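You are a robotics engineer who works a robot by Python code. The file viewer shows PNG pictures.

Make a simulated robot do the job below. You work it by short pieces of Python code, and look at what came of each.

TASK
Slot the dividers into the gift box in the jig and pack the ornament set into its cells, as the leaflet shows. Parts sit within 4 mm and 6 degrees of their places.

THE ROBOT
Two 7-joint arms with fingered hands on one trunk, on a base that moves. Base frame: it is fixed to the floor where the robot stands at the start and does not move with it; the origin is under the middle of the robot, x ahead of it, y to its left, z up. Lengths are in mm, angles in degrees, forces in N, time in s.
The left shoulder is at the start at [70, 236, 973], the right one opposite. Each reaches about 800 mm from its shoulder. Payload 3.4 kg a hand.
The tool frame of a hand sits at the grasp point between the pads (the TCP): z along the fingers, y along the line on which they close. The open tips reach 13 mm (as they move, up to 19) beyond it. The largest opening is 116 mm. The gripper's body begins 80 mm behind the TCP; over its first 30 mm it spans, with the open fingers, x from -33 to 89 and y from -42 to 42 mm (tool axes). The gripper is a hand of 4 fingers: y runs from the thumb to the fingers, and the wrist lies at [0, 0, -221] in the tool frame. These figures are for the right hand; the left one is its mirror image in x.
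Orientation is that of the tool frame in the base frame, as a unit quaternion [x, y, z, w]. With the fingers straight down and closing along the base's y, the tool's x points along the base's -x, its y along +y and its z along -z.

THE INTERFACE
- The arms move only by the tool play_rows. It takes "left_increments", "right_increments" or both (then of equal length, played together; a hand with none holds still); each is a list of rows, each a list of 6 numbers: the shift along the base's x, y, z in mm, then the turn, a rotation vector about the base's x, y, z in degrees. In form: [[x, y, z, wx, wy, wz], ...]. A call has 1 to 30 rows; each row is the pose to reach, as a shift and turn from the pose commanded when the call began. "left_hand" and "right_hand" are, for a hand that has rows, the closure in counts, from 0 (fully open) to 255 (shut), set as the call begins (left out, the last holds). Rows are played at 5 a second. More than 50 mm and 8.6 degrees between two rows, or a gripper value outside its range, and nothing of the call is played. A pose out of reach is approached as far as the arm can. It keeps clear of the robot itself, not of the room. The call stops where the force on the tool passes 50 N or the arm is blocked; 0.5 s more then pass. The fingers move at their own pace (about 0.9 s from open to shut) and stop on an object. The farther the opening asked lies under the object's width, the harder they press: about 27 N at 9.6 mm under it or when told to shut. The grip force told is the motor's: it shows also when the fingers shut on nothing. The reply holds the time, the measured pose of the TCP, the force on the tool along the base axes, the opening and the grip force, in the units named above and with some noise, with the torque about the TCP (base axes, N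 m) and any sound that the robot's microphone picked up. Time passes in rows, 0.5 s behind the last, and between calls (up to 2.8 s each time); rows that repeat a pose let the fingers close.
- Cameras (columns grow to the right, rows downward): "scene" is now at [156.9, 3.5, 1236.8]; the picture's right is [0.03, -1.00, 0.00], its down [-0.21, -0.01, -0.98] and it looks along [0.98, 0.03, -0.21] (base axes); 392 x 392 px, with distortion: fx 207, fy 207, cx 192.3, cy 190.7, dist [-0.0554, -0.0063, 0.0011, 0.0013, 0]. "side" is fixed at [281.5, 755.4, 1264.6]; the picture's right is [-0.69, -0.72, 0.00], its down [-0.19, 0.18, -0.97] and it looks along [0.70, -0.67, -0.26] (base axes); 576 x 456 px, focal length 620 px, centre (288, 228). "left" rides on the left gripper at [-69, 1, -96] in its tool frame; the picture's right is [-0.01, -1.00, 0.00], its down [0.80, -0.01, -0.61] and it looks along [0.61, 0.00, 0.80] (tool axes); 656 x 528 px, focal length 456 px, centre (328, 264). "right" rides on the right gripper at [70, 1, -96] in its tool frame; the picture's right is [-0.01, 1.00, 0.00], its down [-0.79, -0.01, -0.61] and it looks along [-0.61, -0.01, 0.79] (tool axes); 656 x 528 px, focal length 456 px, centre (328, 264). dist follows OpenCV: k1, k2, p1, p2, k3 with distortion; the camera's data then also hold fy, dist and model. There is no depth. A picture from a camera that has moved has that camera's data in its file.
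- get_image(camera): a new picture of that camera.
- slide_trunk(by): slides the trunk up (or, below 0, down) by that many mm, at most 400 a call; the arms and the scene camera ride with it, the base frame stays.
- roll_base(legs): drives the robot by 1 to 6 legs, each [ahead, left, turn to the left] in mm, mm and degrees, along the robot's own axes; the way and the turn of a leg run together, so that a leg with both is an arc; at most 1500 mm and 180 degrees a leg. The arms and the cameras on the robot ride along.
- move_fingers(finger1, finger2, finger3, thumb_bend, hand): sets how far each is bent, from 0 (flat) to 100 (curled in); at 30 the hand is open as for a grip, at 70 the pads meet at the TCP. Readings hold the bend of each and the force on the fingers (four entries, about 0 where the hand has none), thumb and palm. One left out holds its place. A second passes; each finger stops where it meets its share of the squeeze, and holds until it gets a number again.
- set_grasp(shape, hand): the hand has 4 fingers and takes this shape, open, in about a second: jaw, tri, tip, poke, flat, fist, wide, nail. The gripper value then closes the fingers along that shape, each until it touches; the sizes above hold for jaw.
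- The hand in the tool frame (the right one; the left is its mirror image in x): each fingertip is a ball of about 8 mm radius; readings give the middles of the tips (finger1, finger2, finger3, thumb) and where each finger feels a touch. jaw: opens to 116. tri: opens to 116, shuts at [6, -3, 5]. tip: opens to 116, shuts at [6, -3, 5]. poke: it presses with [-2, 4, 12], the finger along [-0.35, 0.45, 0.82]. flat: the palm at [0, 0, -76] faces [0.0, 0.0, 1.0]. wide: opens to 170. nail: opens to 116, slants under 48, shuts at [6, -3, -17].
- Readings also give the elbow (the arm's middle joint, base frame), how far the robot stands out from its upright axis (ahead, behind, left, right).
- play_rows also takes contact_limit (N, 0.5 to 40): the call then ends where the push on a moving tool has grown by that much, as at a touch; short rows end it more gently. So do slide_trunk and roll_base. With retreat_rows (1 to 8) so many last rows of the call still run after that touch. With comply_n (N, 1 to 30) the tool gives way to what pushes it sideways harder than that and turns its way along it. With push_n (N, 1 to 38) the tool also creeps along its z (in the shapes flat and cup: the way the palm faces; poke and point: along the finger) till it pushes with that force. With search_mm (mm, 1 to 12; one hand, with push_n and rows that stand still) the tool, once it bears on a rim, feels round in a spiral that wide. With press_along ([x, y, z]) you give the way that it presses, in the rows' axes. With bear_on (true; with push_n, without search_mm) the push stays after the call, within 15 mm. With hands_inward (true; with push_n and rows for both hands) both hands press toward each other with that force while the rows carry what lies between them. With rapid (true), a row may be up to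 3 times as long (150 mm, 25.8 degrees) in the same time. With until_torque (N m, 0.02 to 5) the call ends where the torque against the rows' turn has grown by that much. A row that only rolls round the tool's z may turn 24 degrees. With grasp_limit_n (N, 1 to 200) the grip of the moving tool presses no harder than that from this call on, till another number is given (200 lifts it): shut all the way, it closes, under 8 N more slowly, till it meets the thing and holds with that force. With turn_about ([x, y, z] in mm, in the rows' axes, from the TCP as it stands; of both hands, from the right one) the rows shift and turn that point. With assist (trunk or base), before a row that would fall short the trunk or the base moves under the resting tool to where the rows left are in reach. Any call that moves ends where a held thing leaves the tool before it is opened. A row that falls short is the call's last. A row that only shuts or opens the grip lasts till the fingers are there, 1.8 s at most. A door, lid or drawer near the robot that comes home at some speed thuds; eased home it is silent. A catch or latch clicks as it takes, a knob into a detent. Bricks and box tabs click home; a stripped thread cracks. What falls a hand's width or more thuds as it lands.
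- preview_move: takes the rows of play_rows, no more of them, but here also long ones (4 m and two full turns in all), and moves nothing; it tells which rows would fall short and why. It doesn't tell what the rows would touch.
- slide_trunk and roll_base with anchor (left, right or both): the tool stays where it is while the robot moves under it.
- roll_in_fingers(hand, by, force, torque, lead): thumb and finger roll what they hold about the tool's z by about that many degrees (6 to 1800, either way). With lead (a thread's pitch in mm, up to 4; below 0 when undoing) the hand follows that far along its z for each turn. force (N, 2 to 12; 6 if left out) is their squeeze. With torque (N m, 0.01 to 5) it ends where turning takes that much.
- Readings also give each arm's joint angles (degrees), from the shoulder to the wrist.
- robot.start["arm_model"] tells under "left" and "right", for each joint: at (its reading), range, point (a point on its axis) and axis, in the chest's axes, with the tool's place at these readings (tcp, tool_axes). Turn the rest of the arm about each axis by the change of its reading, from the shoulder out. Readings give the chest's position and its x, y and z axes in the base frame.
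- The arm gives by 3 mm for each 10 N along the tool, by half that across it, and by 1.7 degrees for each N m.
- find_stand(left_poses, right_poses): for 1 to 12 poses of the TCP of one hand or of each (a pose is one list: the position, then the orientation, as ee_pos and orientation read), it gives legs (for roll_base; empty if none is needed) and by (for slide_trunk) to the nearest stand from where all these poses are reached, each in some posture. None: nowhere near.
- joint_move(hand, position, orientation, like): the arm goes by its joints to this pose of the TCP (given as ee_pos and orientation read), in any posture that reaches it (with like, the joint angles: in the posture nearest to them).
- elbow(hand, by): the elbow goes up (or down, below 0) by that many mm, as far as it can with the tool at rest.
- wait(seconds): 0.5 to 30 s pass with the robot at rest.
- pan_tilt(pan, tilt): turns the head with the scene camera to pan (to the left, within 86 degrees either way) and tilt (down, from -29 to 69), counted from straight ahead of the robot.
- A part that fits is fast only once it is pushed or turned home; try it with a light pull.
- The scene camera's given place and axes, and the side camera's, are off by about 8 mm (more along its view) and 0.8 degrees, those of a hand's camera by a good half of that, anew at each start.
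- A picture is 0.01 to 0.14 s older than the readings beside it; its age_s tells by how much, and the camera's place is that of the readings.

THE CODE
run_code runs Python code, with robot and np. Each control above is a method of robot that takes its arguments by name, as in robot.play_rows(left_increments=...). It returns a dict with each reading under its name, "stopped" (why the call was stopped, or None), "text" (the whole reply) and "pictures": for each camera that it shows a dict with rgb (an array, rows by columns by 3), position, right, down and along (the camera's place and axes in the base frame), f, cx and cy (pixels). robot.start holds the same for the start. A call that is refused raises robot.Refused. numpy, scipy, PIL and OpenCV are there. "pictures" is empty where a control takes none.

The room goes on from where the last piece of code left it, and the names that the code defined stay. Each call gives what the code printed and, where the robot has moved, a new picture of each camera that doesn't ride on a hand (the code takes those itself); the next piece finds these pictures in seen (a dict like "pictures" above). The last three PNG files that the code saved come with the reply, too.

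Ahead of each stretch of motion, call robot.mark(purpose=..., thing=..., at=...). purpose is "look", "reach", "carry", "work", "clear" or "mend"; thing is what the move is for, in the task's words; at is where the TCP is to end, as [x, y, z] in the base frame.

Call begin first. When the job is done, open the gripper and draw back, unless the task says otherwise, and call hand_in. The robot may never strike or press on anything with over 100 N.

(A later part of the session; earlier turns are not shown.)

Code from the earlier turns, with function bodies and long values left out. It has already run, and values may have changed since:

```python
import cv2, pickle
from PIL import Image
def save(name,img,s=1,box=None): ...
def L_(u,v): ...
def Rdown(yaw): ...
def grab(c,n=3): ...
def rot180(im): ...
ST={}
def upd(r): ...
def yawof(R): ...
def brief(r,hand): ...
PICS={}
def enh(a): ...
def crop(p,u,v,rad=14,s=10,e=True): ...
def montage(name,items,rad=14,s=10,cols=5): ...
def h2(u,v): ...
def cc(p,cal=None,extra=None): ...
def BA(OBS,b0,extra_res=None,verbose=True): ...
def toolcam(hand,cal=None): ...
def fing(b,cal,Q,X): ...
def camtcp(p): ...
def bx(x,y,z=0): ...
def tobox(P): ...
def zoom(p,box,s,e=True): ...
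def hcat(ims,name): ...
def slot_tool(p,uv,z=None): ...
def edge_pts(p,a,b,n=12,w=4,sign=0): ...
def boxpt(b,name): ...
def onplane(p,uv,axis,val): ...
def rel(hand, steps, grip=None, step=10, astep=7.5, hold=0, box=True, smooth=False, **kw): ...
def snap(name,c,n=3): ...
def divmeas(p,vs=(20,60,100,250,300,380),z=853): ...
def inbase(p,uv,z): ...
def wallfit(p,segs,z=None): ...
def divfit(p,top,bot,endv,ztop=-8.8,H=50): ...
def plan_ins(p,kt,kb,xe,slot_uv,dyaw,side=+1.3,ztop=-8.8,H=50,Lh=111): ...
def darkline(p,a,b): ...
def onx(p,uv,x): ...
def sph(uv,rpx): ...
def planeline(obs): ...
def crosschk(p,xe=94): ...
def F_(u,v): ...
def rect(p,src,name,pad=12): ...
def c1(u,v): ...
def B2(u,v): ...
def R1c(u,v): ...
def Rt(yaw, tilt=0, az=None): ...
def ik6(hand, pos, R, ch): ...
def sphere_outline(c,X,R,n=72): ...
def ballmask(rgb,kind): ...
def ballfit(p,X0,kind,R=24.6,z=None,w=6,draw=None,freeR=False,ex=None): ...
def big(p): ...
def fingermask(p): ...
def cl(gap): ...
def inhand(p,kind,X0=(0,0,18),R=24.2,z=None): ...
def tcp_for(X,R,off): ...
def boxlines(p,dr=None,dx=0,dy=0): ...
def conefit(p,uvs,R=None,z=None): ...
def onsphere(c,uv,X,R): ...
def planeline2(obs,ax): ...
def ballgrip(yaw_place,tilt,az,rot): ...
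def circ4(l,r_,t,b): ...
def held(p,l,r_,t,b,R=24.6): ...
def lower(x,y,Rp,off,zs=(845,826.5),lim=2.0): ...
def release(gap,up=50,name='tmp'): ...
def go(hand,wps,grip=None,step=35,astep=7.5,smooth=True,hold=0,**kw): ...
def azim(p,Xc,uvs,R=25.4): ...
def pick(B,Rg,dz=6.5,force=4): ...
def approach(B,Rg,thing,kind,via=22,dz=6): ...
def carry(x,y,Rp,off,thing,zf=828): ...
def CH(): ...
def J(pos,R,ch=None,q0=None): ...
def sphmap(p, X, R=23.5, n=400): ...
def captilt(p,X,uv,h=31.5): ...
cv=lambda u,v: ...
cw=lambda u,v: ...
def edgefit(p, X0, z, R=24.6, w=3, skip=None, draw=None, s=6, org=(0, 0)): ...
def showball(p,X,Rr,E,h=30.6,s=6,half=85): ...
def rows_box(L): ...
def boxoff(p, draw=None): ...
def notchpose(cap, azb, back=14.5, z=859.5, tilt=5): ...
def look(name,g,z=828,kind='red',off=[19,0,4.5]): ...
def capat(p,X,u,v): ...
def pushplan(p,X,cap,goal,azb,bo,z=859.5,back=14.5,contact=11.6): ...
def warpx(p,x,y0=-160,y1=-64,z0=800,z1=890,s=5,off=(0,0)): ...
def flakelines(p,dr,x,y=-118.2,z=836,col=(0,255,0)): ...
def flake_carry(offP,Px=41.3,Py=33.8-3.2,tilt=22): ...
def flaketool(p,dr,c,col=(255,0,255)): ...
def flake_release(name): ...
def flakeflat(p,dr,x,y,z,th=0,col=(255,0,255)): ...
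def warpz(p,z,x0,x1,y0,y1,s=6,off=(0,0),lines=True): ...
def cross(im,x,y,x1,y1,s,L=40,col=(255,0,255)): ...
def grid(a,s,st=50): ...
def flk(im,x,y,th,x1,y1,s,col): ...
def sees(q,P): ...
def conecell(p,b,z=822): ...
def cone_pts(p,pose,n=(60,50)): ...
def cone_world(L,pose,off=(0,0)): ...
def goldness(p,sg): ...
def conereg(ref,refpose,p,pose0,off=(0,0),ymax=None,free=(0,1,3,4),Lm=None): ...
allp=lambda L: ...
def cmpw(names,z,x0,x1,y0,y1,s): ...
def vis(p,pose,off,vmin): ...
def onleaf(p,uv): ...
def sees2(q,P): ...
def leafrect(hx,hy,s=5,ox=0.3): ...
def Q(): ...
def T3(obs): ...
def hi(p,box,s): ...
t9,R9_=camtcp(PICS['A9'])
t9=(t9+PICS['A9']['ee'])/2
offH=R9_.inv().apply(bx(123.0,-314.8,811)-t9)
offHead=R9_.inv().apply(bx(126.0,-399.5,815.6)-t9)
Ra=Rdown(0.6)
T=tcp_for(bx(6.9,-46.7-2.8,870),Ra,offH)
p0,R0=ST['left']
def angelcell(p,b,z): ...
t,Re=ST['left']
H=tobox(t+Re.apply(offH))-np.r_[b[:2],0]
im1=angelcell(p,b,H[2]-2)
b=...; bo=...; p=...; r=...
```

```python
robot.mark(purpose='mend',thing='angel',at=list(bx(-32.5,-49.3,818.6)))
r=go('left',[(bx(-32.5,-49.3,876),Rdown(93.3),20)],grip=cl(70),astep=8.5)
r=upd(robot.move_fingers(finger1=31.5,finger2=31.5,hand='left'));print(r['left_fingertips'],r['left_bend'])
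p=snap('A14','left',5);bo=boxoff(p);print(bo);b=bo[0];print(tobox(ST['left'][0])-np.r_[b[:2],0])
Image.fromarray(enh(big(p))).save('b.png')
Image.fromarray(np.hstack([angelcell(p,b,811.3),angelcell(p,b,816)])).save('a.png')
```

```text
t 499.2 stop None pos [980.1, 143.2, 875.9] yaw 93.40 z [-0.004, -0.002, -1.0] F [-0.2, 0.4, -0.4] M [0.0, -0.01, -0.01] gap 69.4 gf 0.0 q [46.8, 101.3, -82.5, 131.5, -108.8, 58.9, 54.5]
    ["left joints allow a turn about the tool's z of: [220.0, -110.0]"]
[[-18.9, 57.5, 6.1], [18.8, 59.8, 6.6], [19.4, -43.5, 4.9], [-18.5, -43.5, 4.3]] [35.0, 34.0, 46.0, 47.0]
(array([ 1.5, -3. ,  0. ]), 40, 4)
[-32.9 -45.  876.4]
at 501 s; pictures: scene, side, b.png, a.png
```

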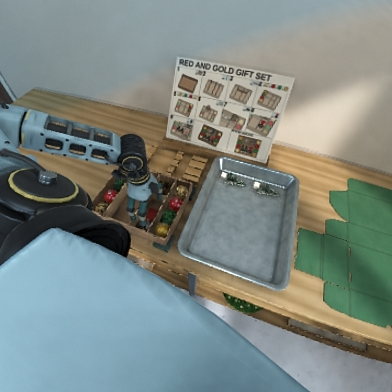

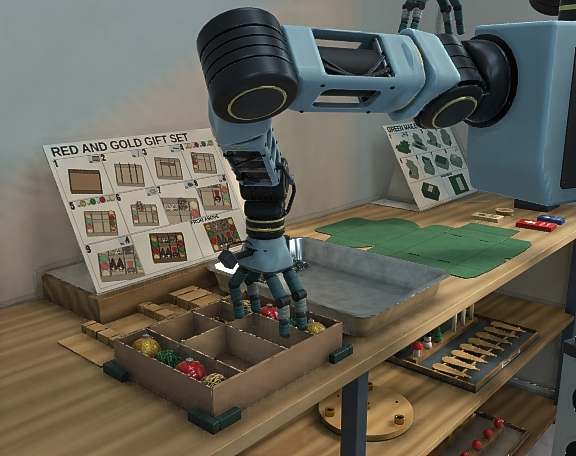

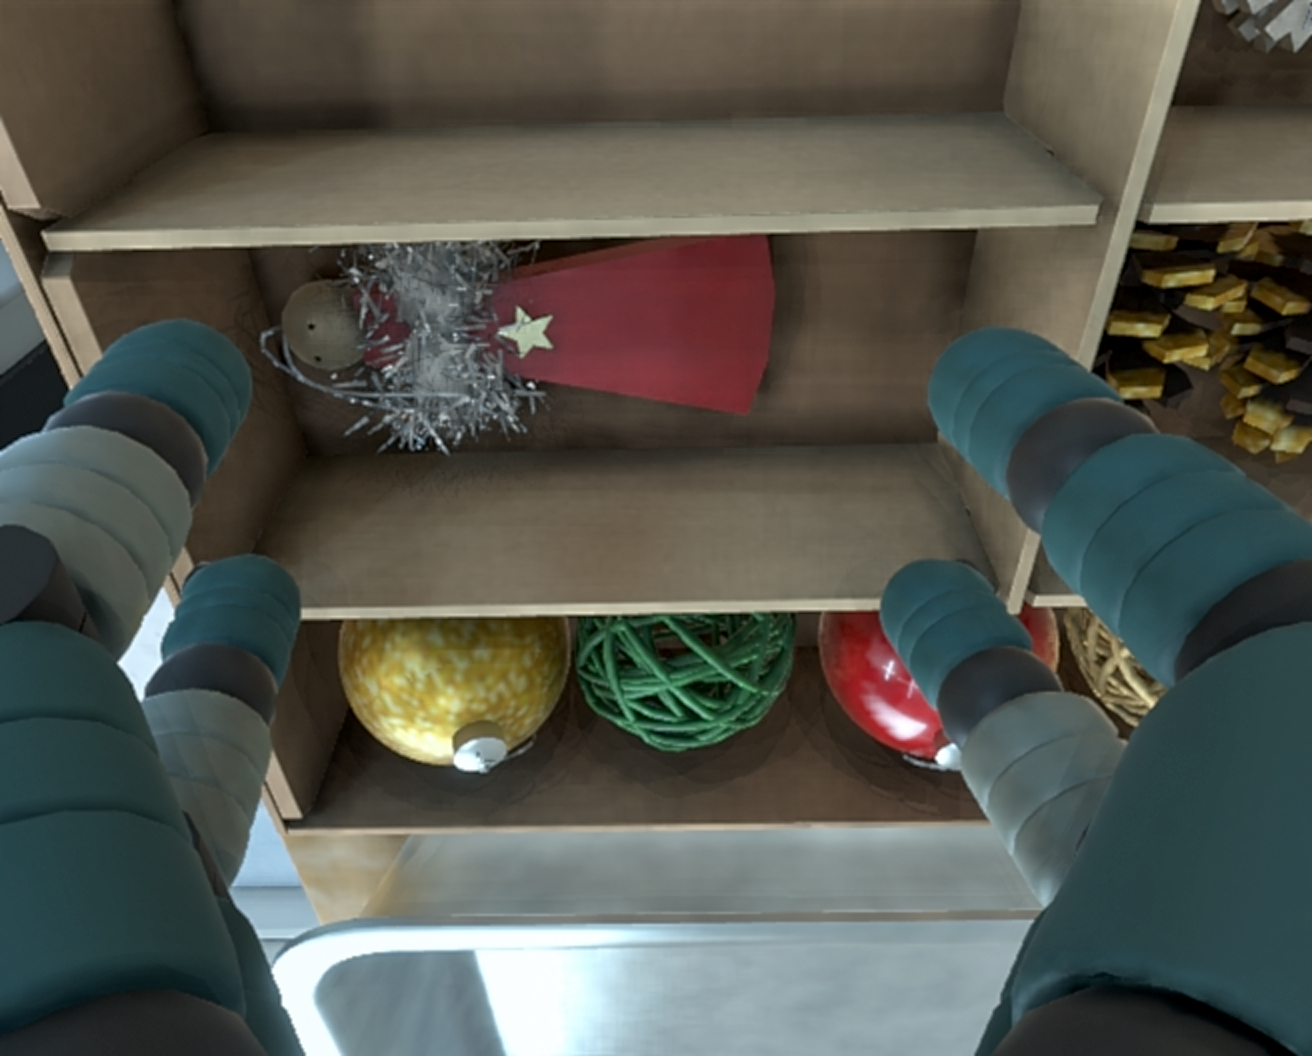

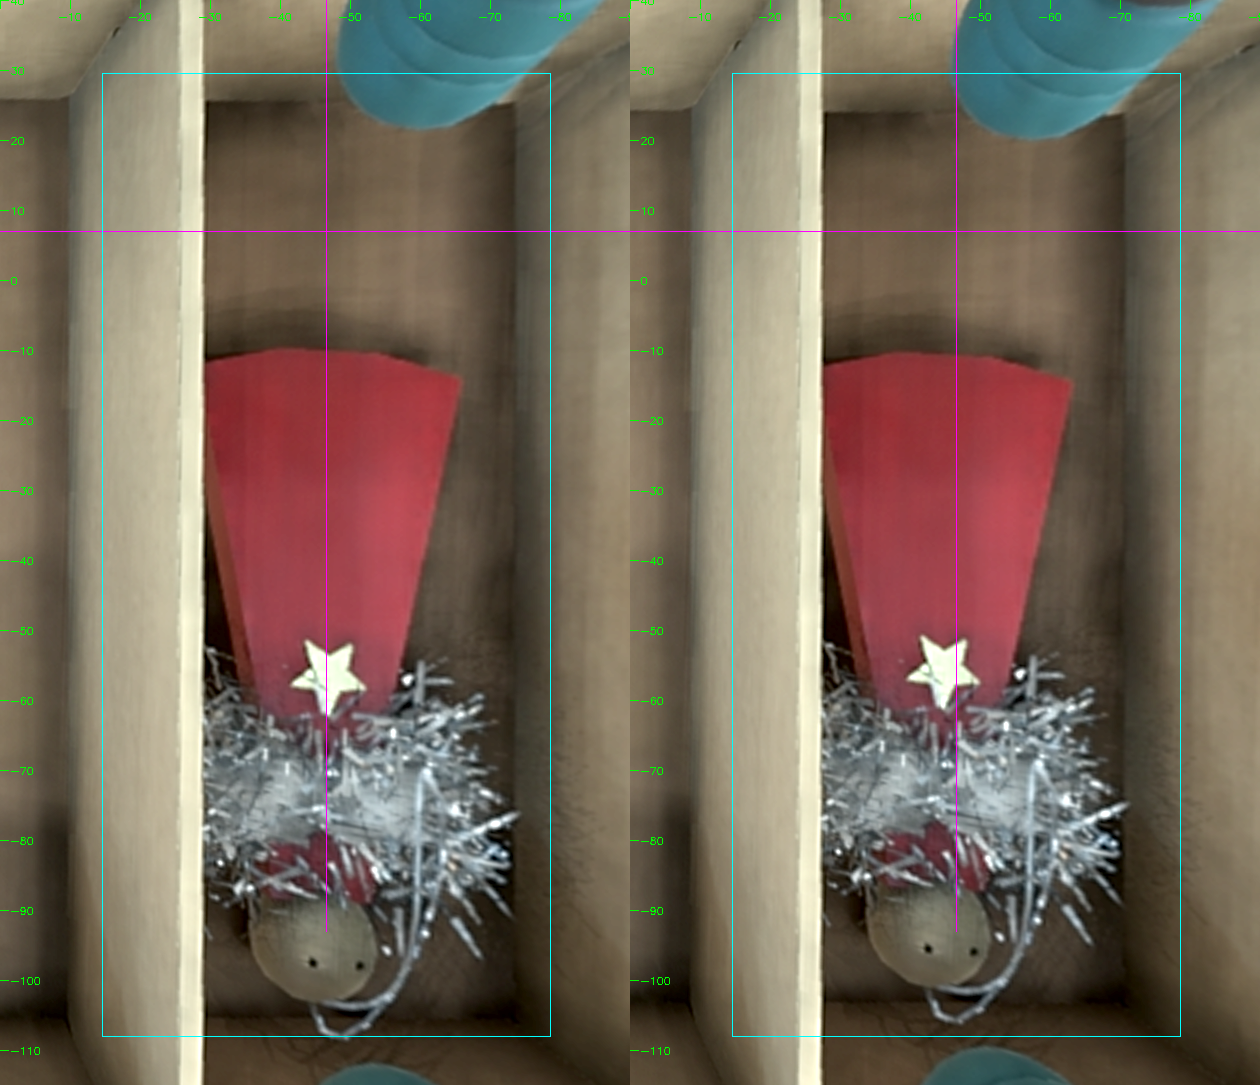

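```python
import inspect
r=robot.get_image(camera='left'); print(r['text'][:1500])
```

```text
taken
at 501 s; pictures: none, as the robot has not moved
```

```python
p=snap('A15','left',4);b=boxoff(p);print(b)
b=b[0]
save('a.png',big(p))
save('b.png',angelcell(p,b,811.3))
s=snap('S15','scene',3);save('c.png',enh(s['rgb']),3)
print(tobox(ST['left'][0]))
```

```text
(array([ 1.5, -3. ,  0. ]), 40, 4)
[-31.4 -48.  876.4]
at 501 s; pictures: a.png, b.png, c.png
```

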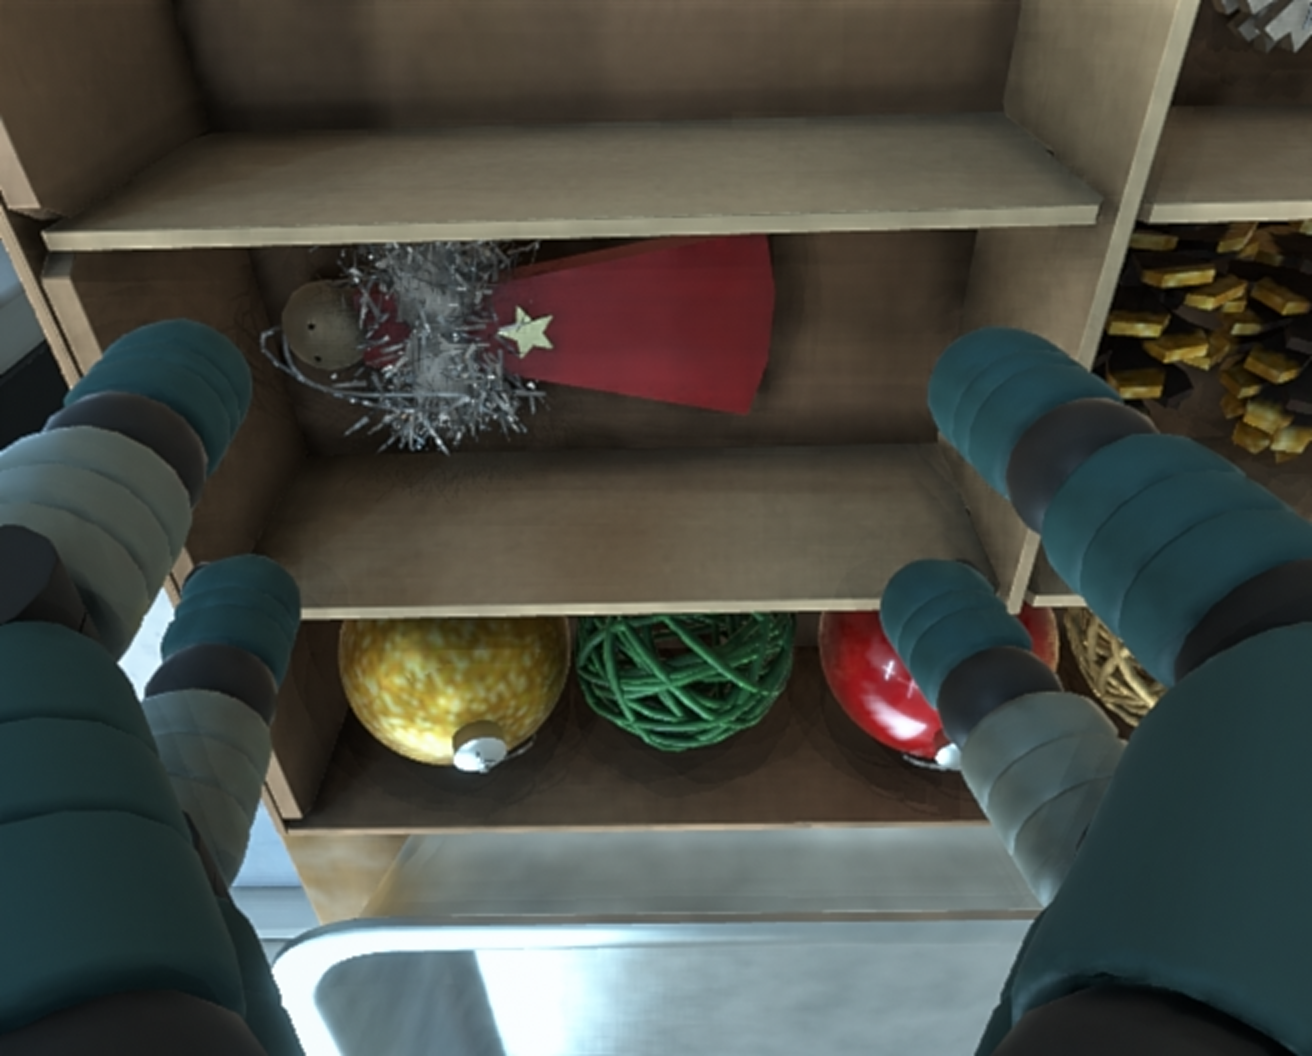

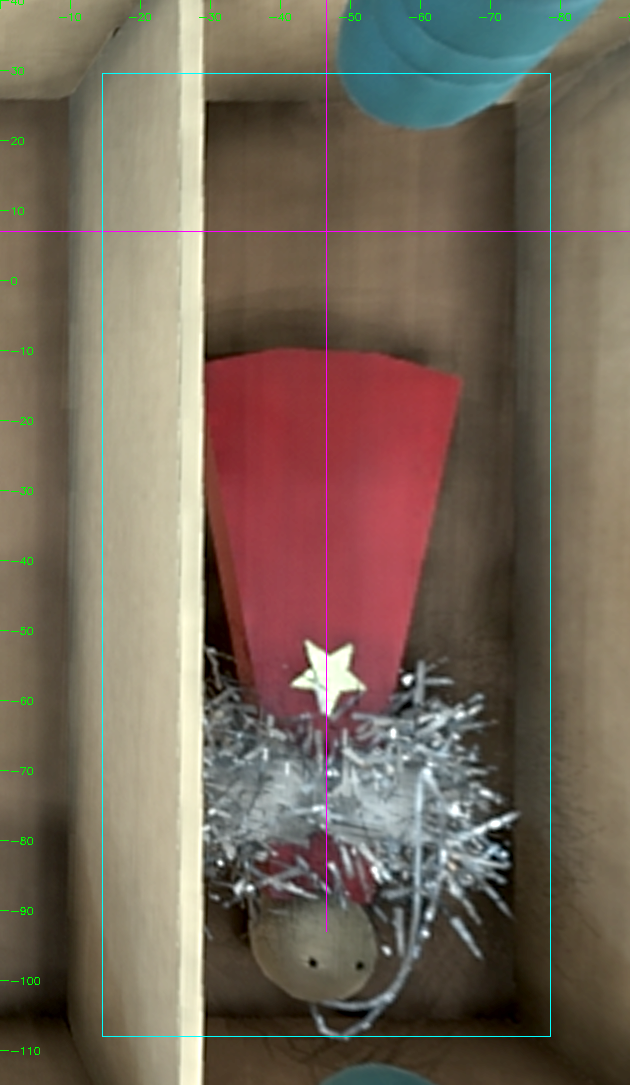

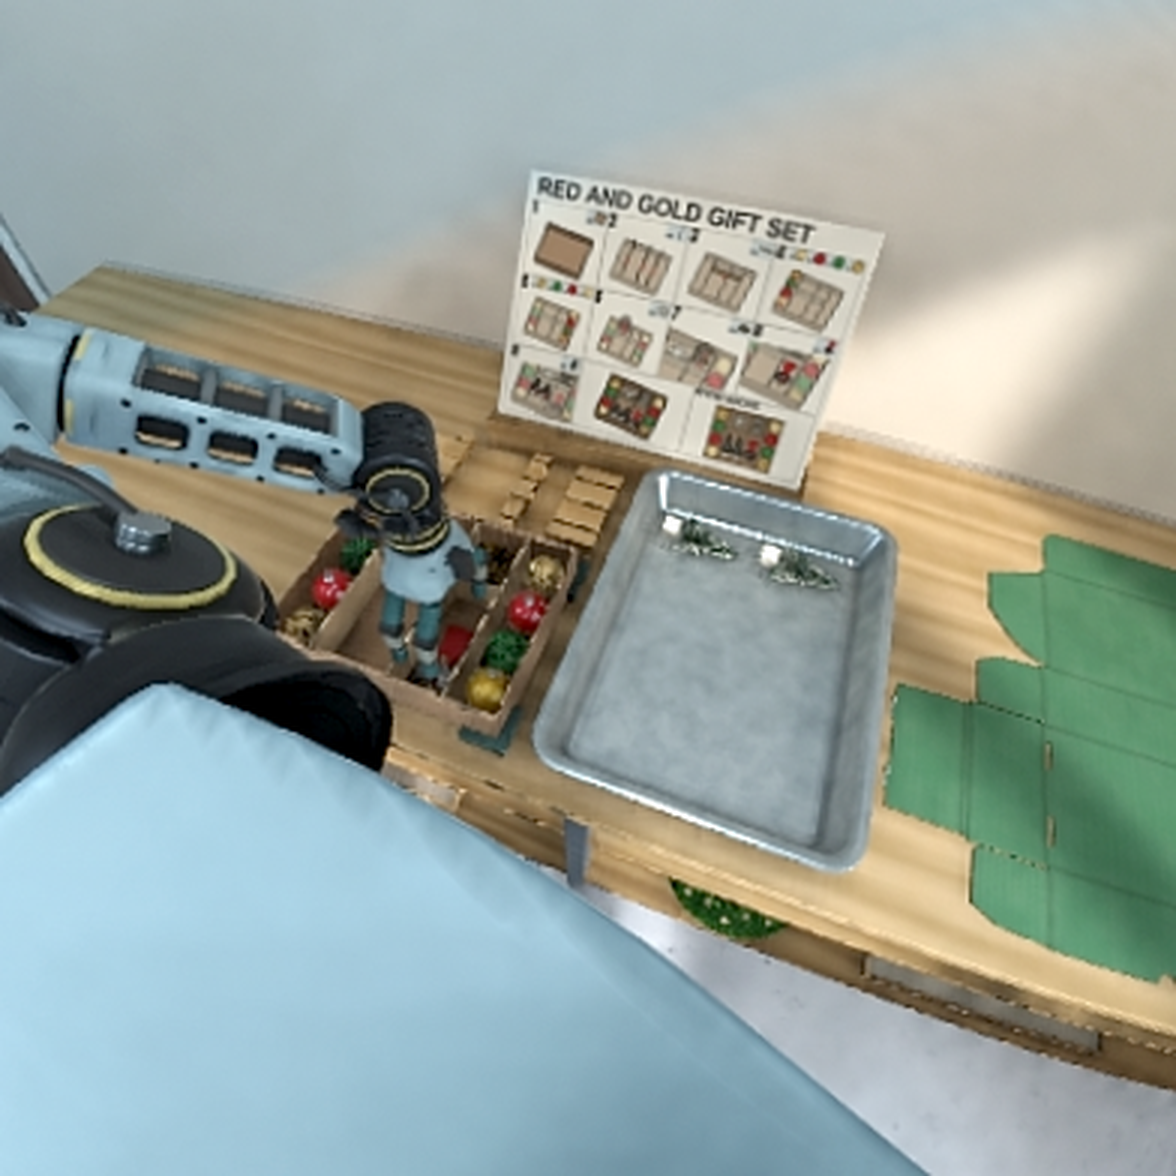

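```python
robot.mark(purpose='mend',thing='angel',at=bx(-31.4,-49.5,818.5).tolist())
r=rel('left',[(0,-1.5,-8),(0,-1.5,-34)],step=10,contact_limit=2.5)
print(r['left_fingertips'],r['left_bend'],r['left_finger forces'],r.get('left_touch'))
p=snap('A16','left',4);b=boxoff(p);print(b);b=b[0] if b else np.array([1.5,-3,0])
save('a.png',big(p));save('b.png',angelcell(p,b,811.3))
t,R=ST['left'];print(tobox(t)-[*b[:2],0],[ (tobox(t+R.apply(q))-[*b[:2],0]).round(1) for q in r['left_fingertips']])
```

```text
t 502.5 stop None pos [979.5, 142.0, 842.0] yaw 93.32 z [-0.003, -0.0, -1.0] F [-0.7, 0.3, -0.3] M [-0.02, 0.0, -0.02] gap 92.9 gf 0.1 q [43.9, 96.4, -84.9, 127.2, -113.5, 55.4, 56.9]
    ["left joints allow a turn about the tool's z of: [230.0, -110.0]"]
   box [-31.5 -49.4 842. ]
[[-19.7, 65.1, 4.5], [19.0, 63.9, 4.3], [19.4, -43.5, 4.9], [-18.5, -43.5, 4.3]] [31.0, 31.0, 46.0, 47.0] [0.1, 0.0, 0.0, 0.1, 0.1, 0.0] None
(array([ 0.4, -2.9, -0.1]), 33, 1)
[-32.4 -47.2 841.3] [array([-96.8, -25.5, 837.1]), array([-96.8, -64.2, 837.3]), array([ 10.5, -68. , 836.3]), array([ 11.7, -30.1, 836.8])]
at 503 s; pictures: scene, side, a.png, b.png
```

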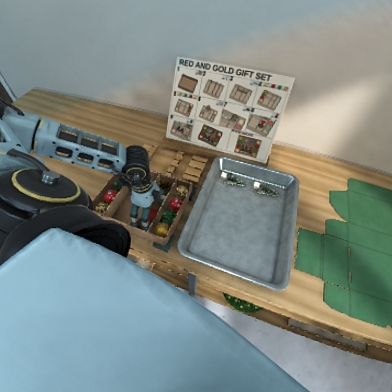

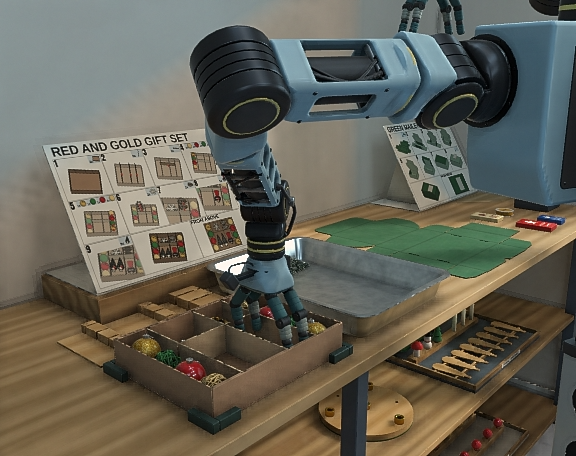

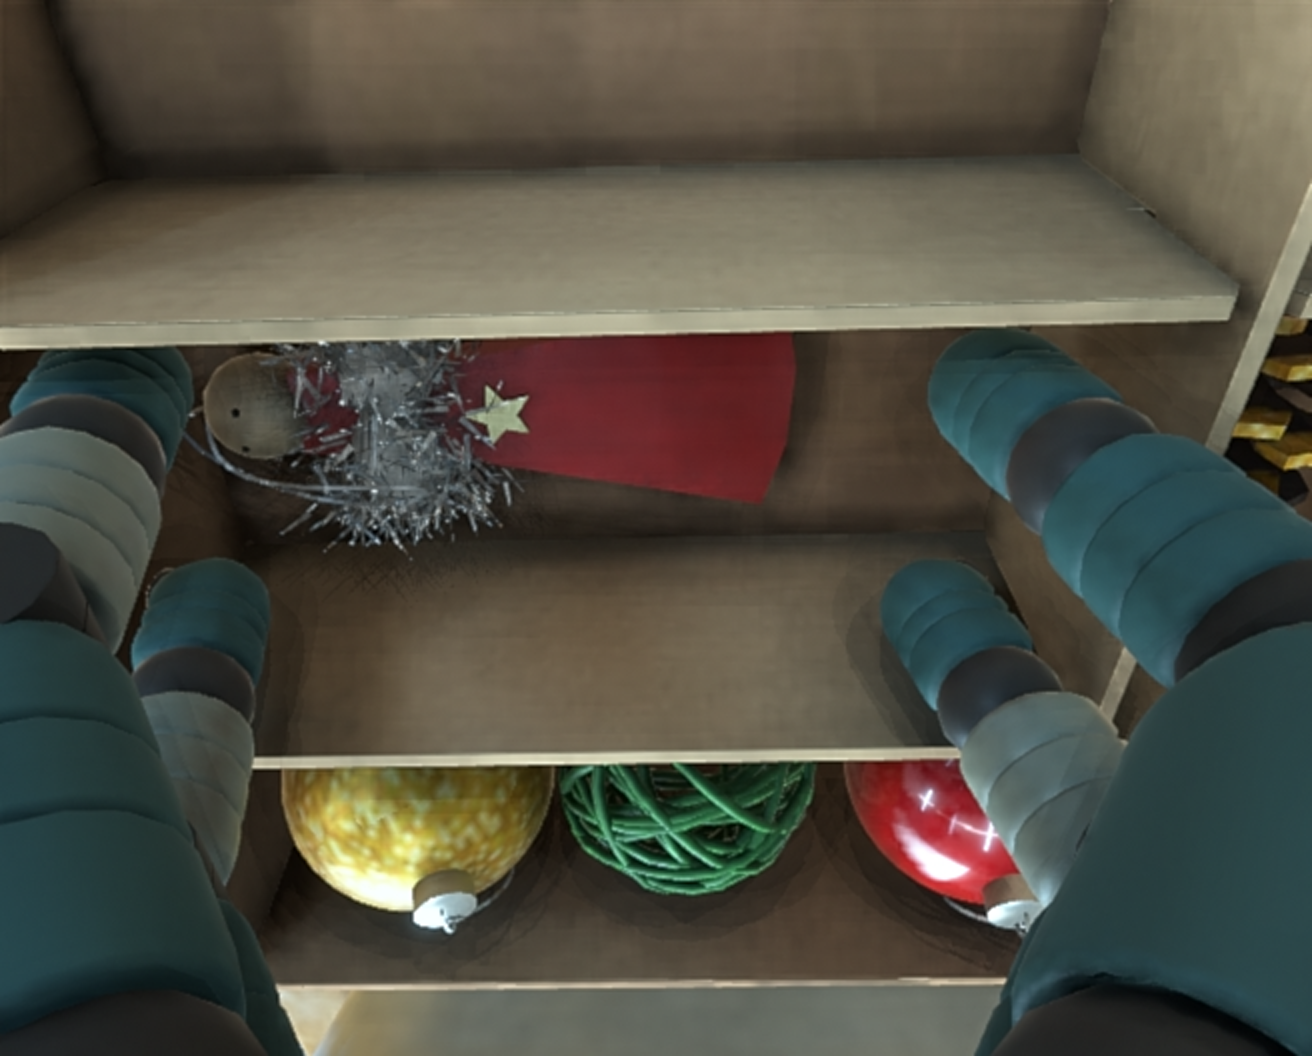

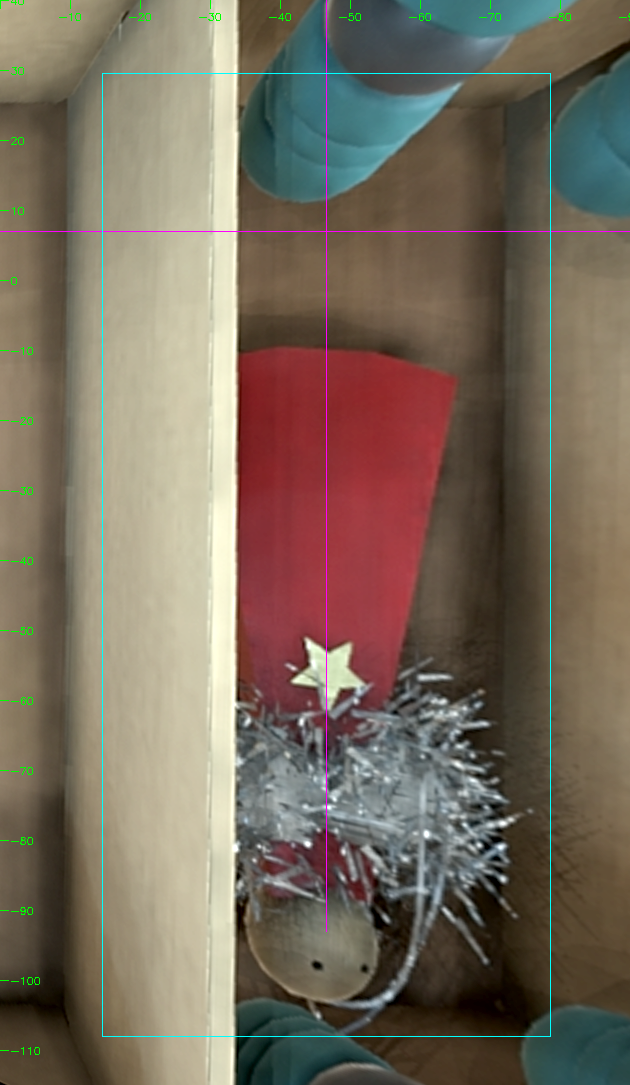

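```python
r=rel('left',[(0,0,-23)],step=6,contact_limit=2.0)
print(r['left_fingertips'],r['left_bend'],r['left_finger forces'],r.get('left_touch'))
p=snap('A17','left',4);b=boxoff(p);print(b);b=np.array([1.2,-2.9,0])
save('a.png',big(p));save('b.png',angelcell(p,b,811.3))
t,R=ST['left'];print(tobox(t)-[*b[:2],0],[ (tobox(t+R.apply(q))-[*b[:2],0]).round(1) for q in r['left_fingertips']])
```

```text
t 504.1 stop None pos [978.7, 140.8, 816.5] yaw 93.32 z [-0.003, -0.0, -1.0] F [-0.4, 0.3, -0.4] M [-0.05, -0.01, 0.0] gap 92.9 gf 0.0 q [41.9, 93.0, -86.4, 123.9, -116.5, 52.9, 58.4]
    ["left joints allow a turn about the tool's z of: [230.0, -110.0]"]
   box [-32.4 -50.5 816.5]
[[-19.7, 65.1, 4.5], [19.0, 63.9, 4.3], [19.4, -43.5, 4.9], [-18.5, -43.5, 4.3]] [31.0, 31.0, 46.0, 47.0] [0.0, 0.1, 0.1, 0.0, 0.0, 0.0] None
(array([ 0. , -2.3,  0.1]), 28, 0)
[-33.8 -48.  816.4] [array([-98.3, -26.3, 812.2]), array([-98.2, -65.1, 812.4]), array([  9.1, -68.6, 811.3]), array([ 10.3, -30.8, 811.9])]
at 504 s; pictures: scene, side, a.png, b.png
```

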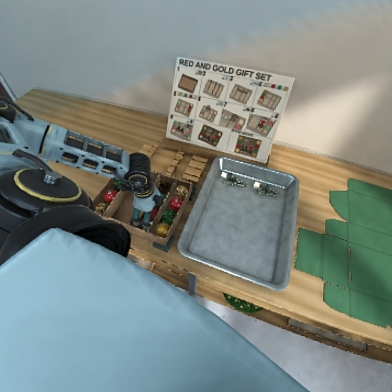

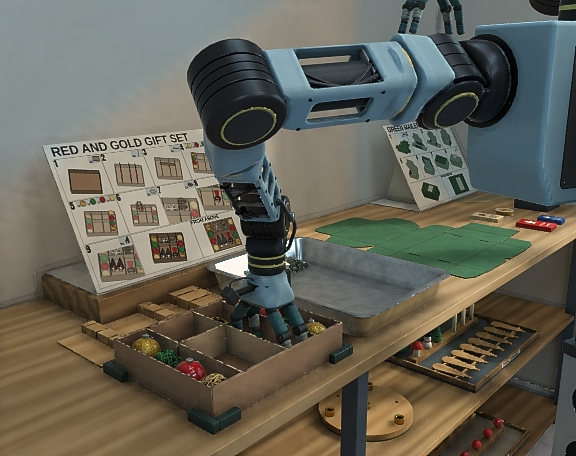

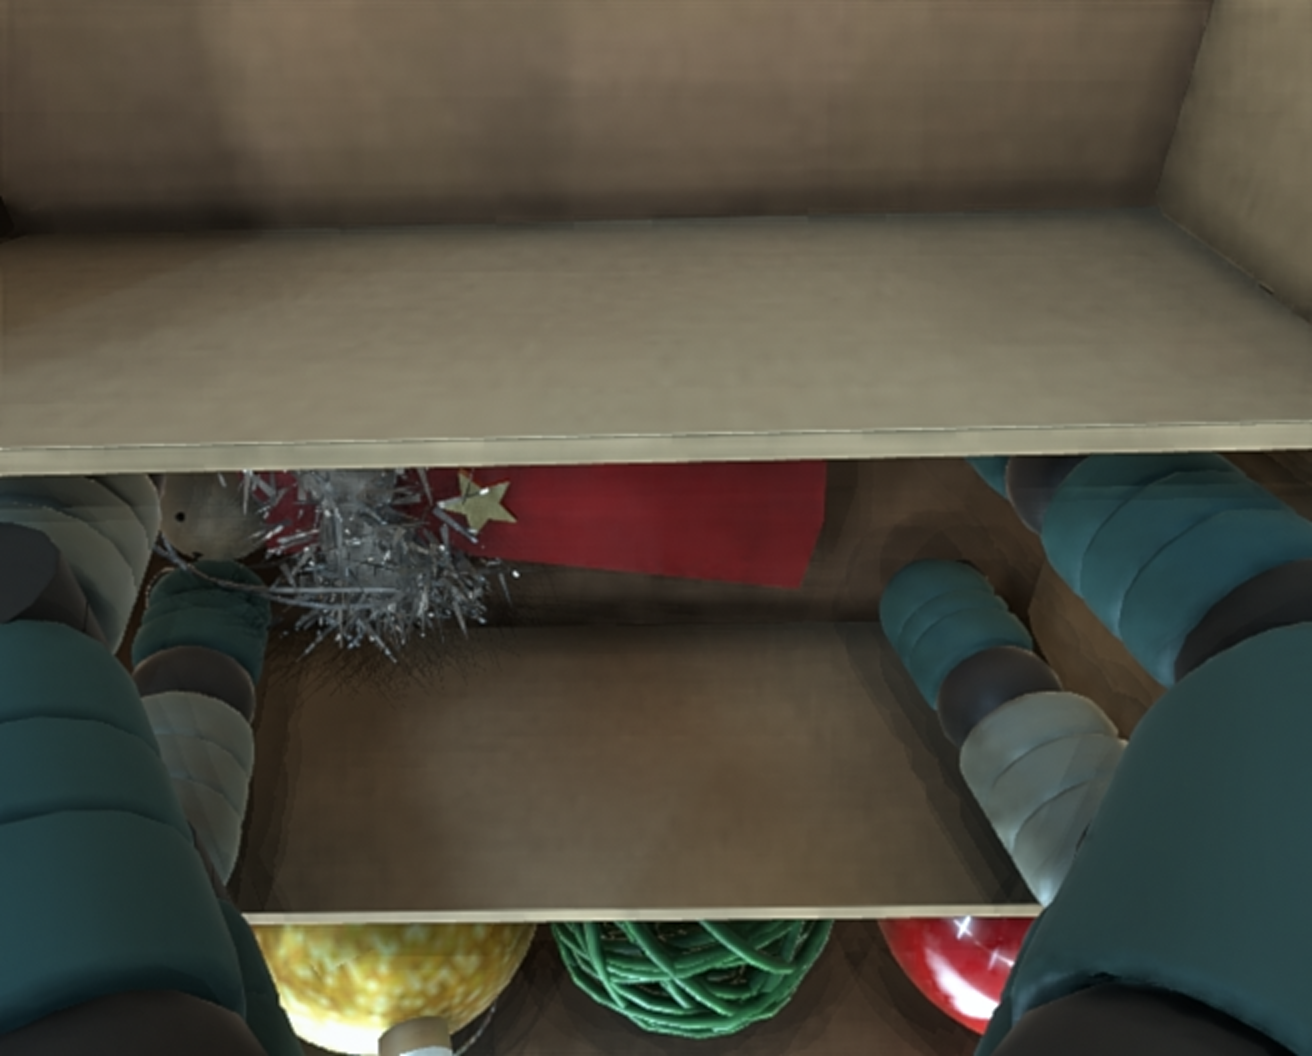

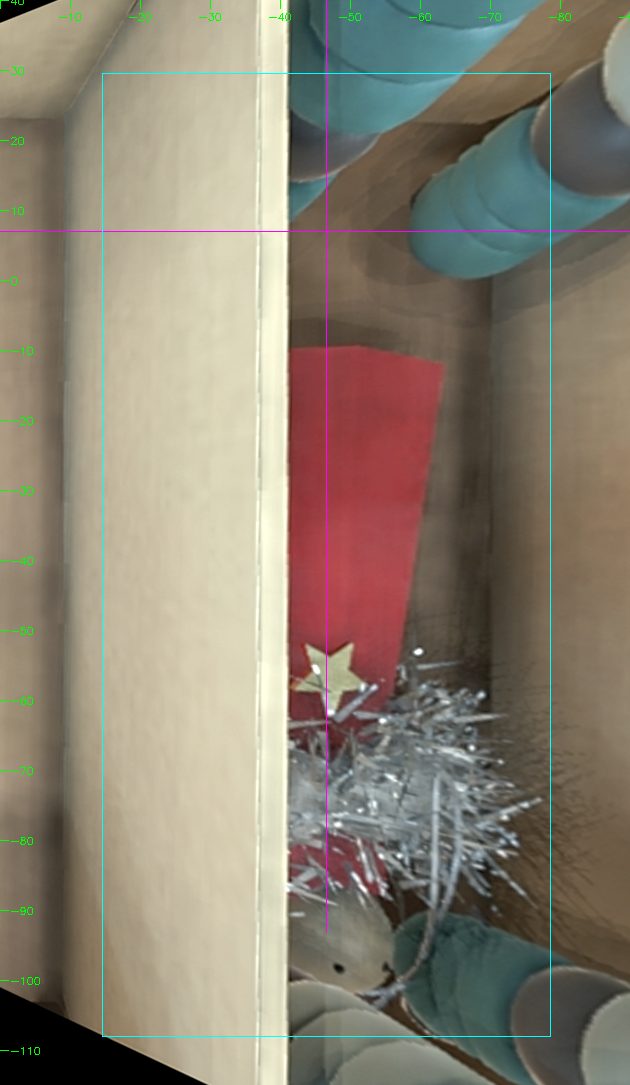

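```python
r=rel('left',[(1.0,1.8,1.8,0,0,1.5)],step=6,hold=1,grasp_limit_n=2.5)
r=upd(robot.move_fingers(finger1=45,finger2=45,hand='left'));brief(r,'left')
print(r['left_fingertips'],r['left_bend'],r['left_finger forces'],r.get('left_touch'))
p=snap('A18','left',4);b=boxoff(p);print(b);b=np.array([1.2,-2.6,0])
save('a.png',big(p));save('b.png',angelcell(p,b,811.3))
t,R=ST['left'];print(tobox(t)-[*b[:2],0],[ (tobox(t+R.apply(q))-[*b[:2],0]).round(1) for q in r['left_fingertips']])
```

```text
t 505.0 stop None pos [980.1, 143.8, 818.9] yaw 94.78 z [-0.006, -0.0, -1.0] F [-0.1, 0.5, -1.2] M [-0.01, -0.04, -0.02] gap 92.9 gf 0.0 q [42.1, 93.5, -86.2, 123.8, -115.7, 52.9, 59.1]
    ["left joints allow a turn about the tool's z of: [230.0, -110.0]"]
   box [-30.7 -47.6 818.9]
t 506.5 stop None pos [980.3, 143.9, 819.1] yaw 94.78 z [-0.006, -0.0, -1.0] F [-0.3, -0.5, -0.3] M [0.0, -0.01, 0.0] gap 90.0 gf 0.2 q [42.1, 93.5, -86.2, 123.8, -115.7, 53.0, 59.1]
[[-18.4, 62.4, 5.0], [19.0, 63.9, 4.3], [19.4, -43.5, 4.9], [-18.5, -43.5, 4.3]] [33.0, 31.0, 46.0, 47.0] [0.1, 0.0, 0.0, 0.0, 0.1, 0.0] None
(array([ 0. , -3.4, -0.1]), 31, 0)
[-32.4 -45.4 819.6] [array([-94.7, -26.8, 814.8]), array([-96.3, -64.2, 815.6]), array([ 11. , -65. , 814.6]), array([ 11.2, -27.1, 815.1])]
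at 506 s; pictures: scene, side, a.png, b.png
```

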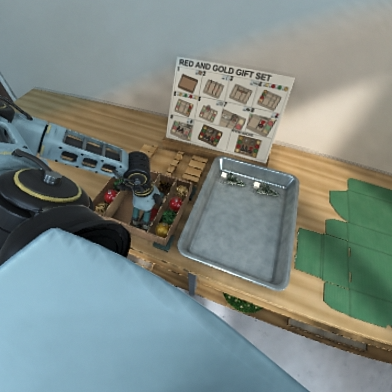

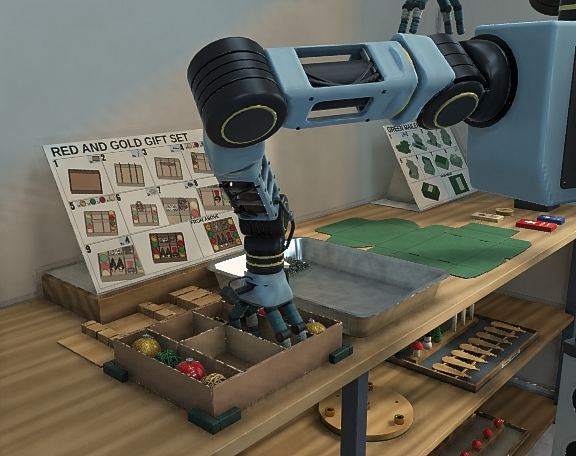

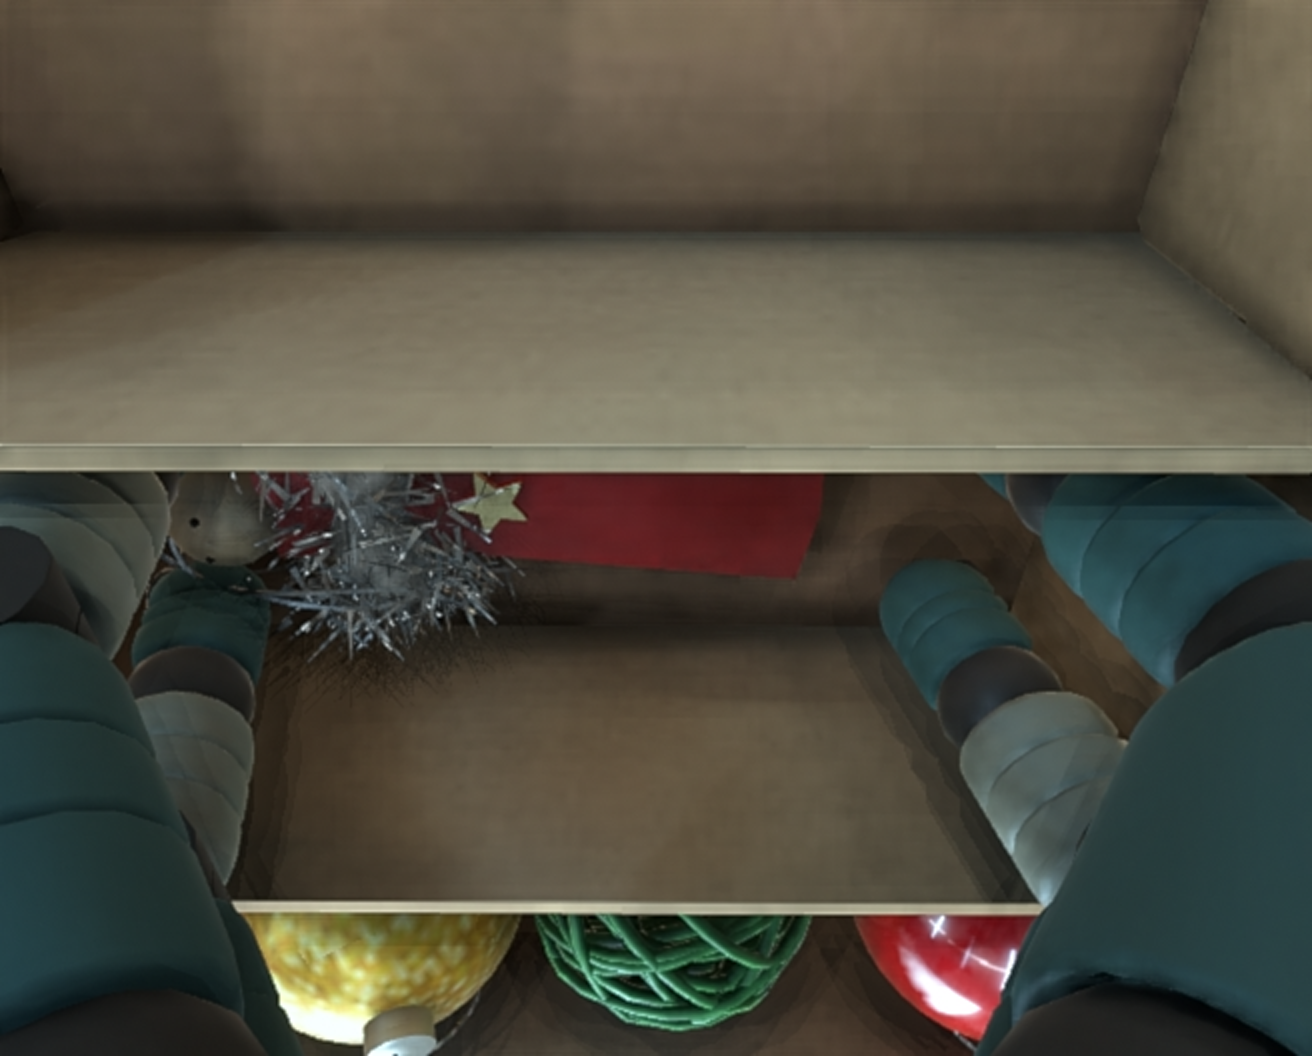

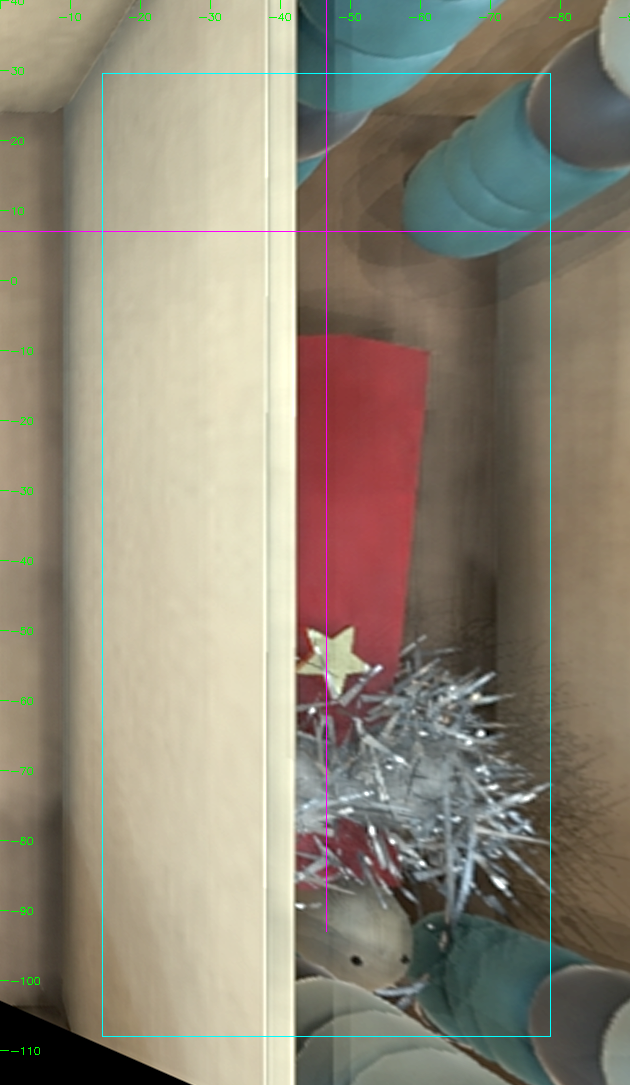

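```python
r=upd(robot.wait(seconds=2));brief(r,'left')
print(r['left_fingertips'],r['left_bend'],r['left_finger forces'],r.get('left_touch'))
p=snap('A19','left',3);b=boxoff(p);print(b);b=np.array([1.2,-3.0,0])
save('a.png',big(p));save('b.png',angelcell(p,b,811.3))
t,R=ST['left'];print(tobox(t)-[*b[:2],0],[ (tobox(t+R.apply(q))-[*b[:2],0]).round(1) for q in r['left_fingertips']])
```

```text
t 508.5 stop None pos [980.3, 143.9, 819.1] yaw 94.78 z [-0.006, -0.0, -1.0] F [-0.8, 0.3, -0.1] M [-0.01, 0.02, 0.0] gap 84.4 gf 0.1 q [42.1, 93.5, -86.2, 123.8, -115.7, 53.0, 59.1]
[[-18.8, 56.4, 4.9], [19.0, 63.9, 4.3], [19.4, -43.5, 4.9], [-18.5, -43.5, 4.3]] [37.0, 31.0, 46.0, 47.0] [0.1, 0.1, 0.0, 0.1, 0.0, 0.0] None
(array([ 0. , -3.4, -0.1]), 31, 0)
[-32.4 -45.  819.6] [array([-88.7, -26. , 814.9]), array([-96.3, -63.8, 815.6]), array([ 11. , -64.6, 814.6]), array([ 11.2, -26.7, 815.1])]
at 508 s; pictures: scene, side, a.png, b.png
```

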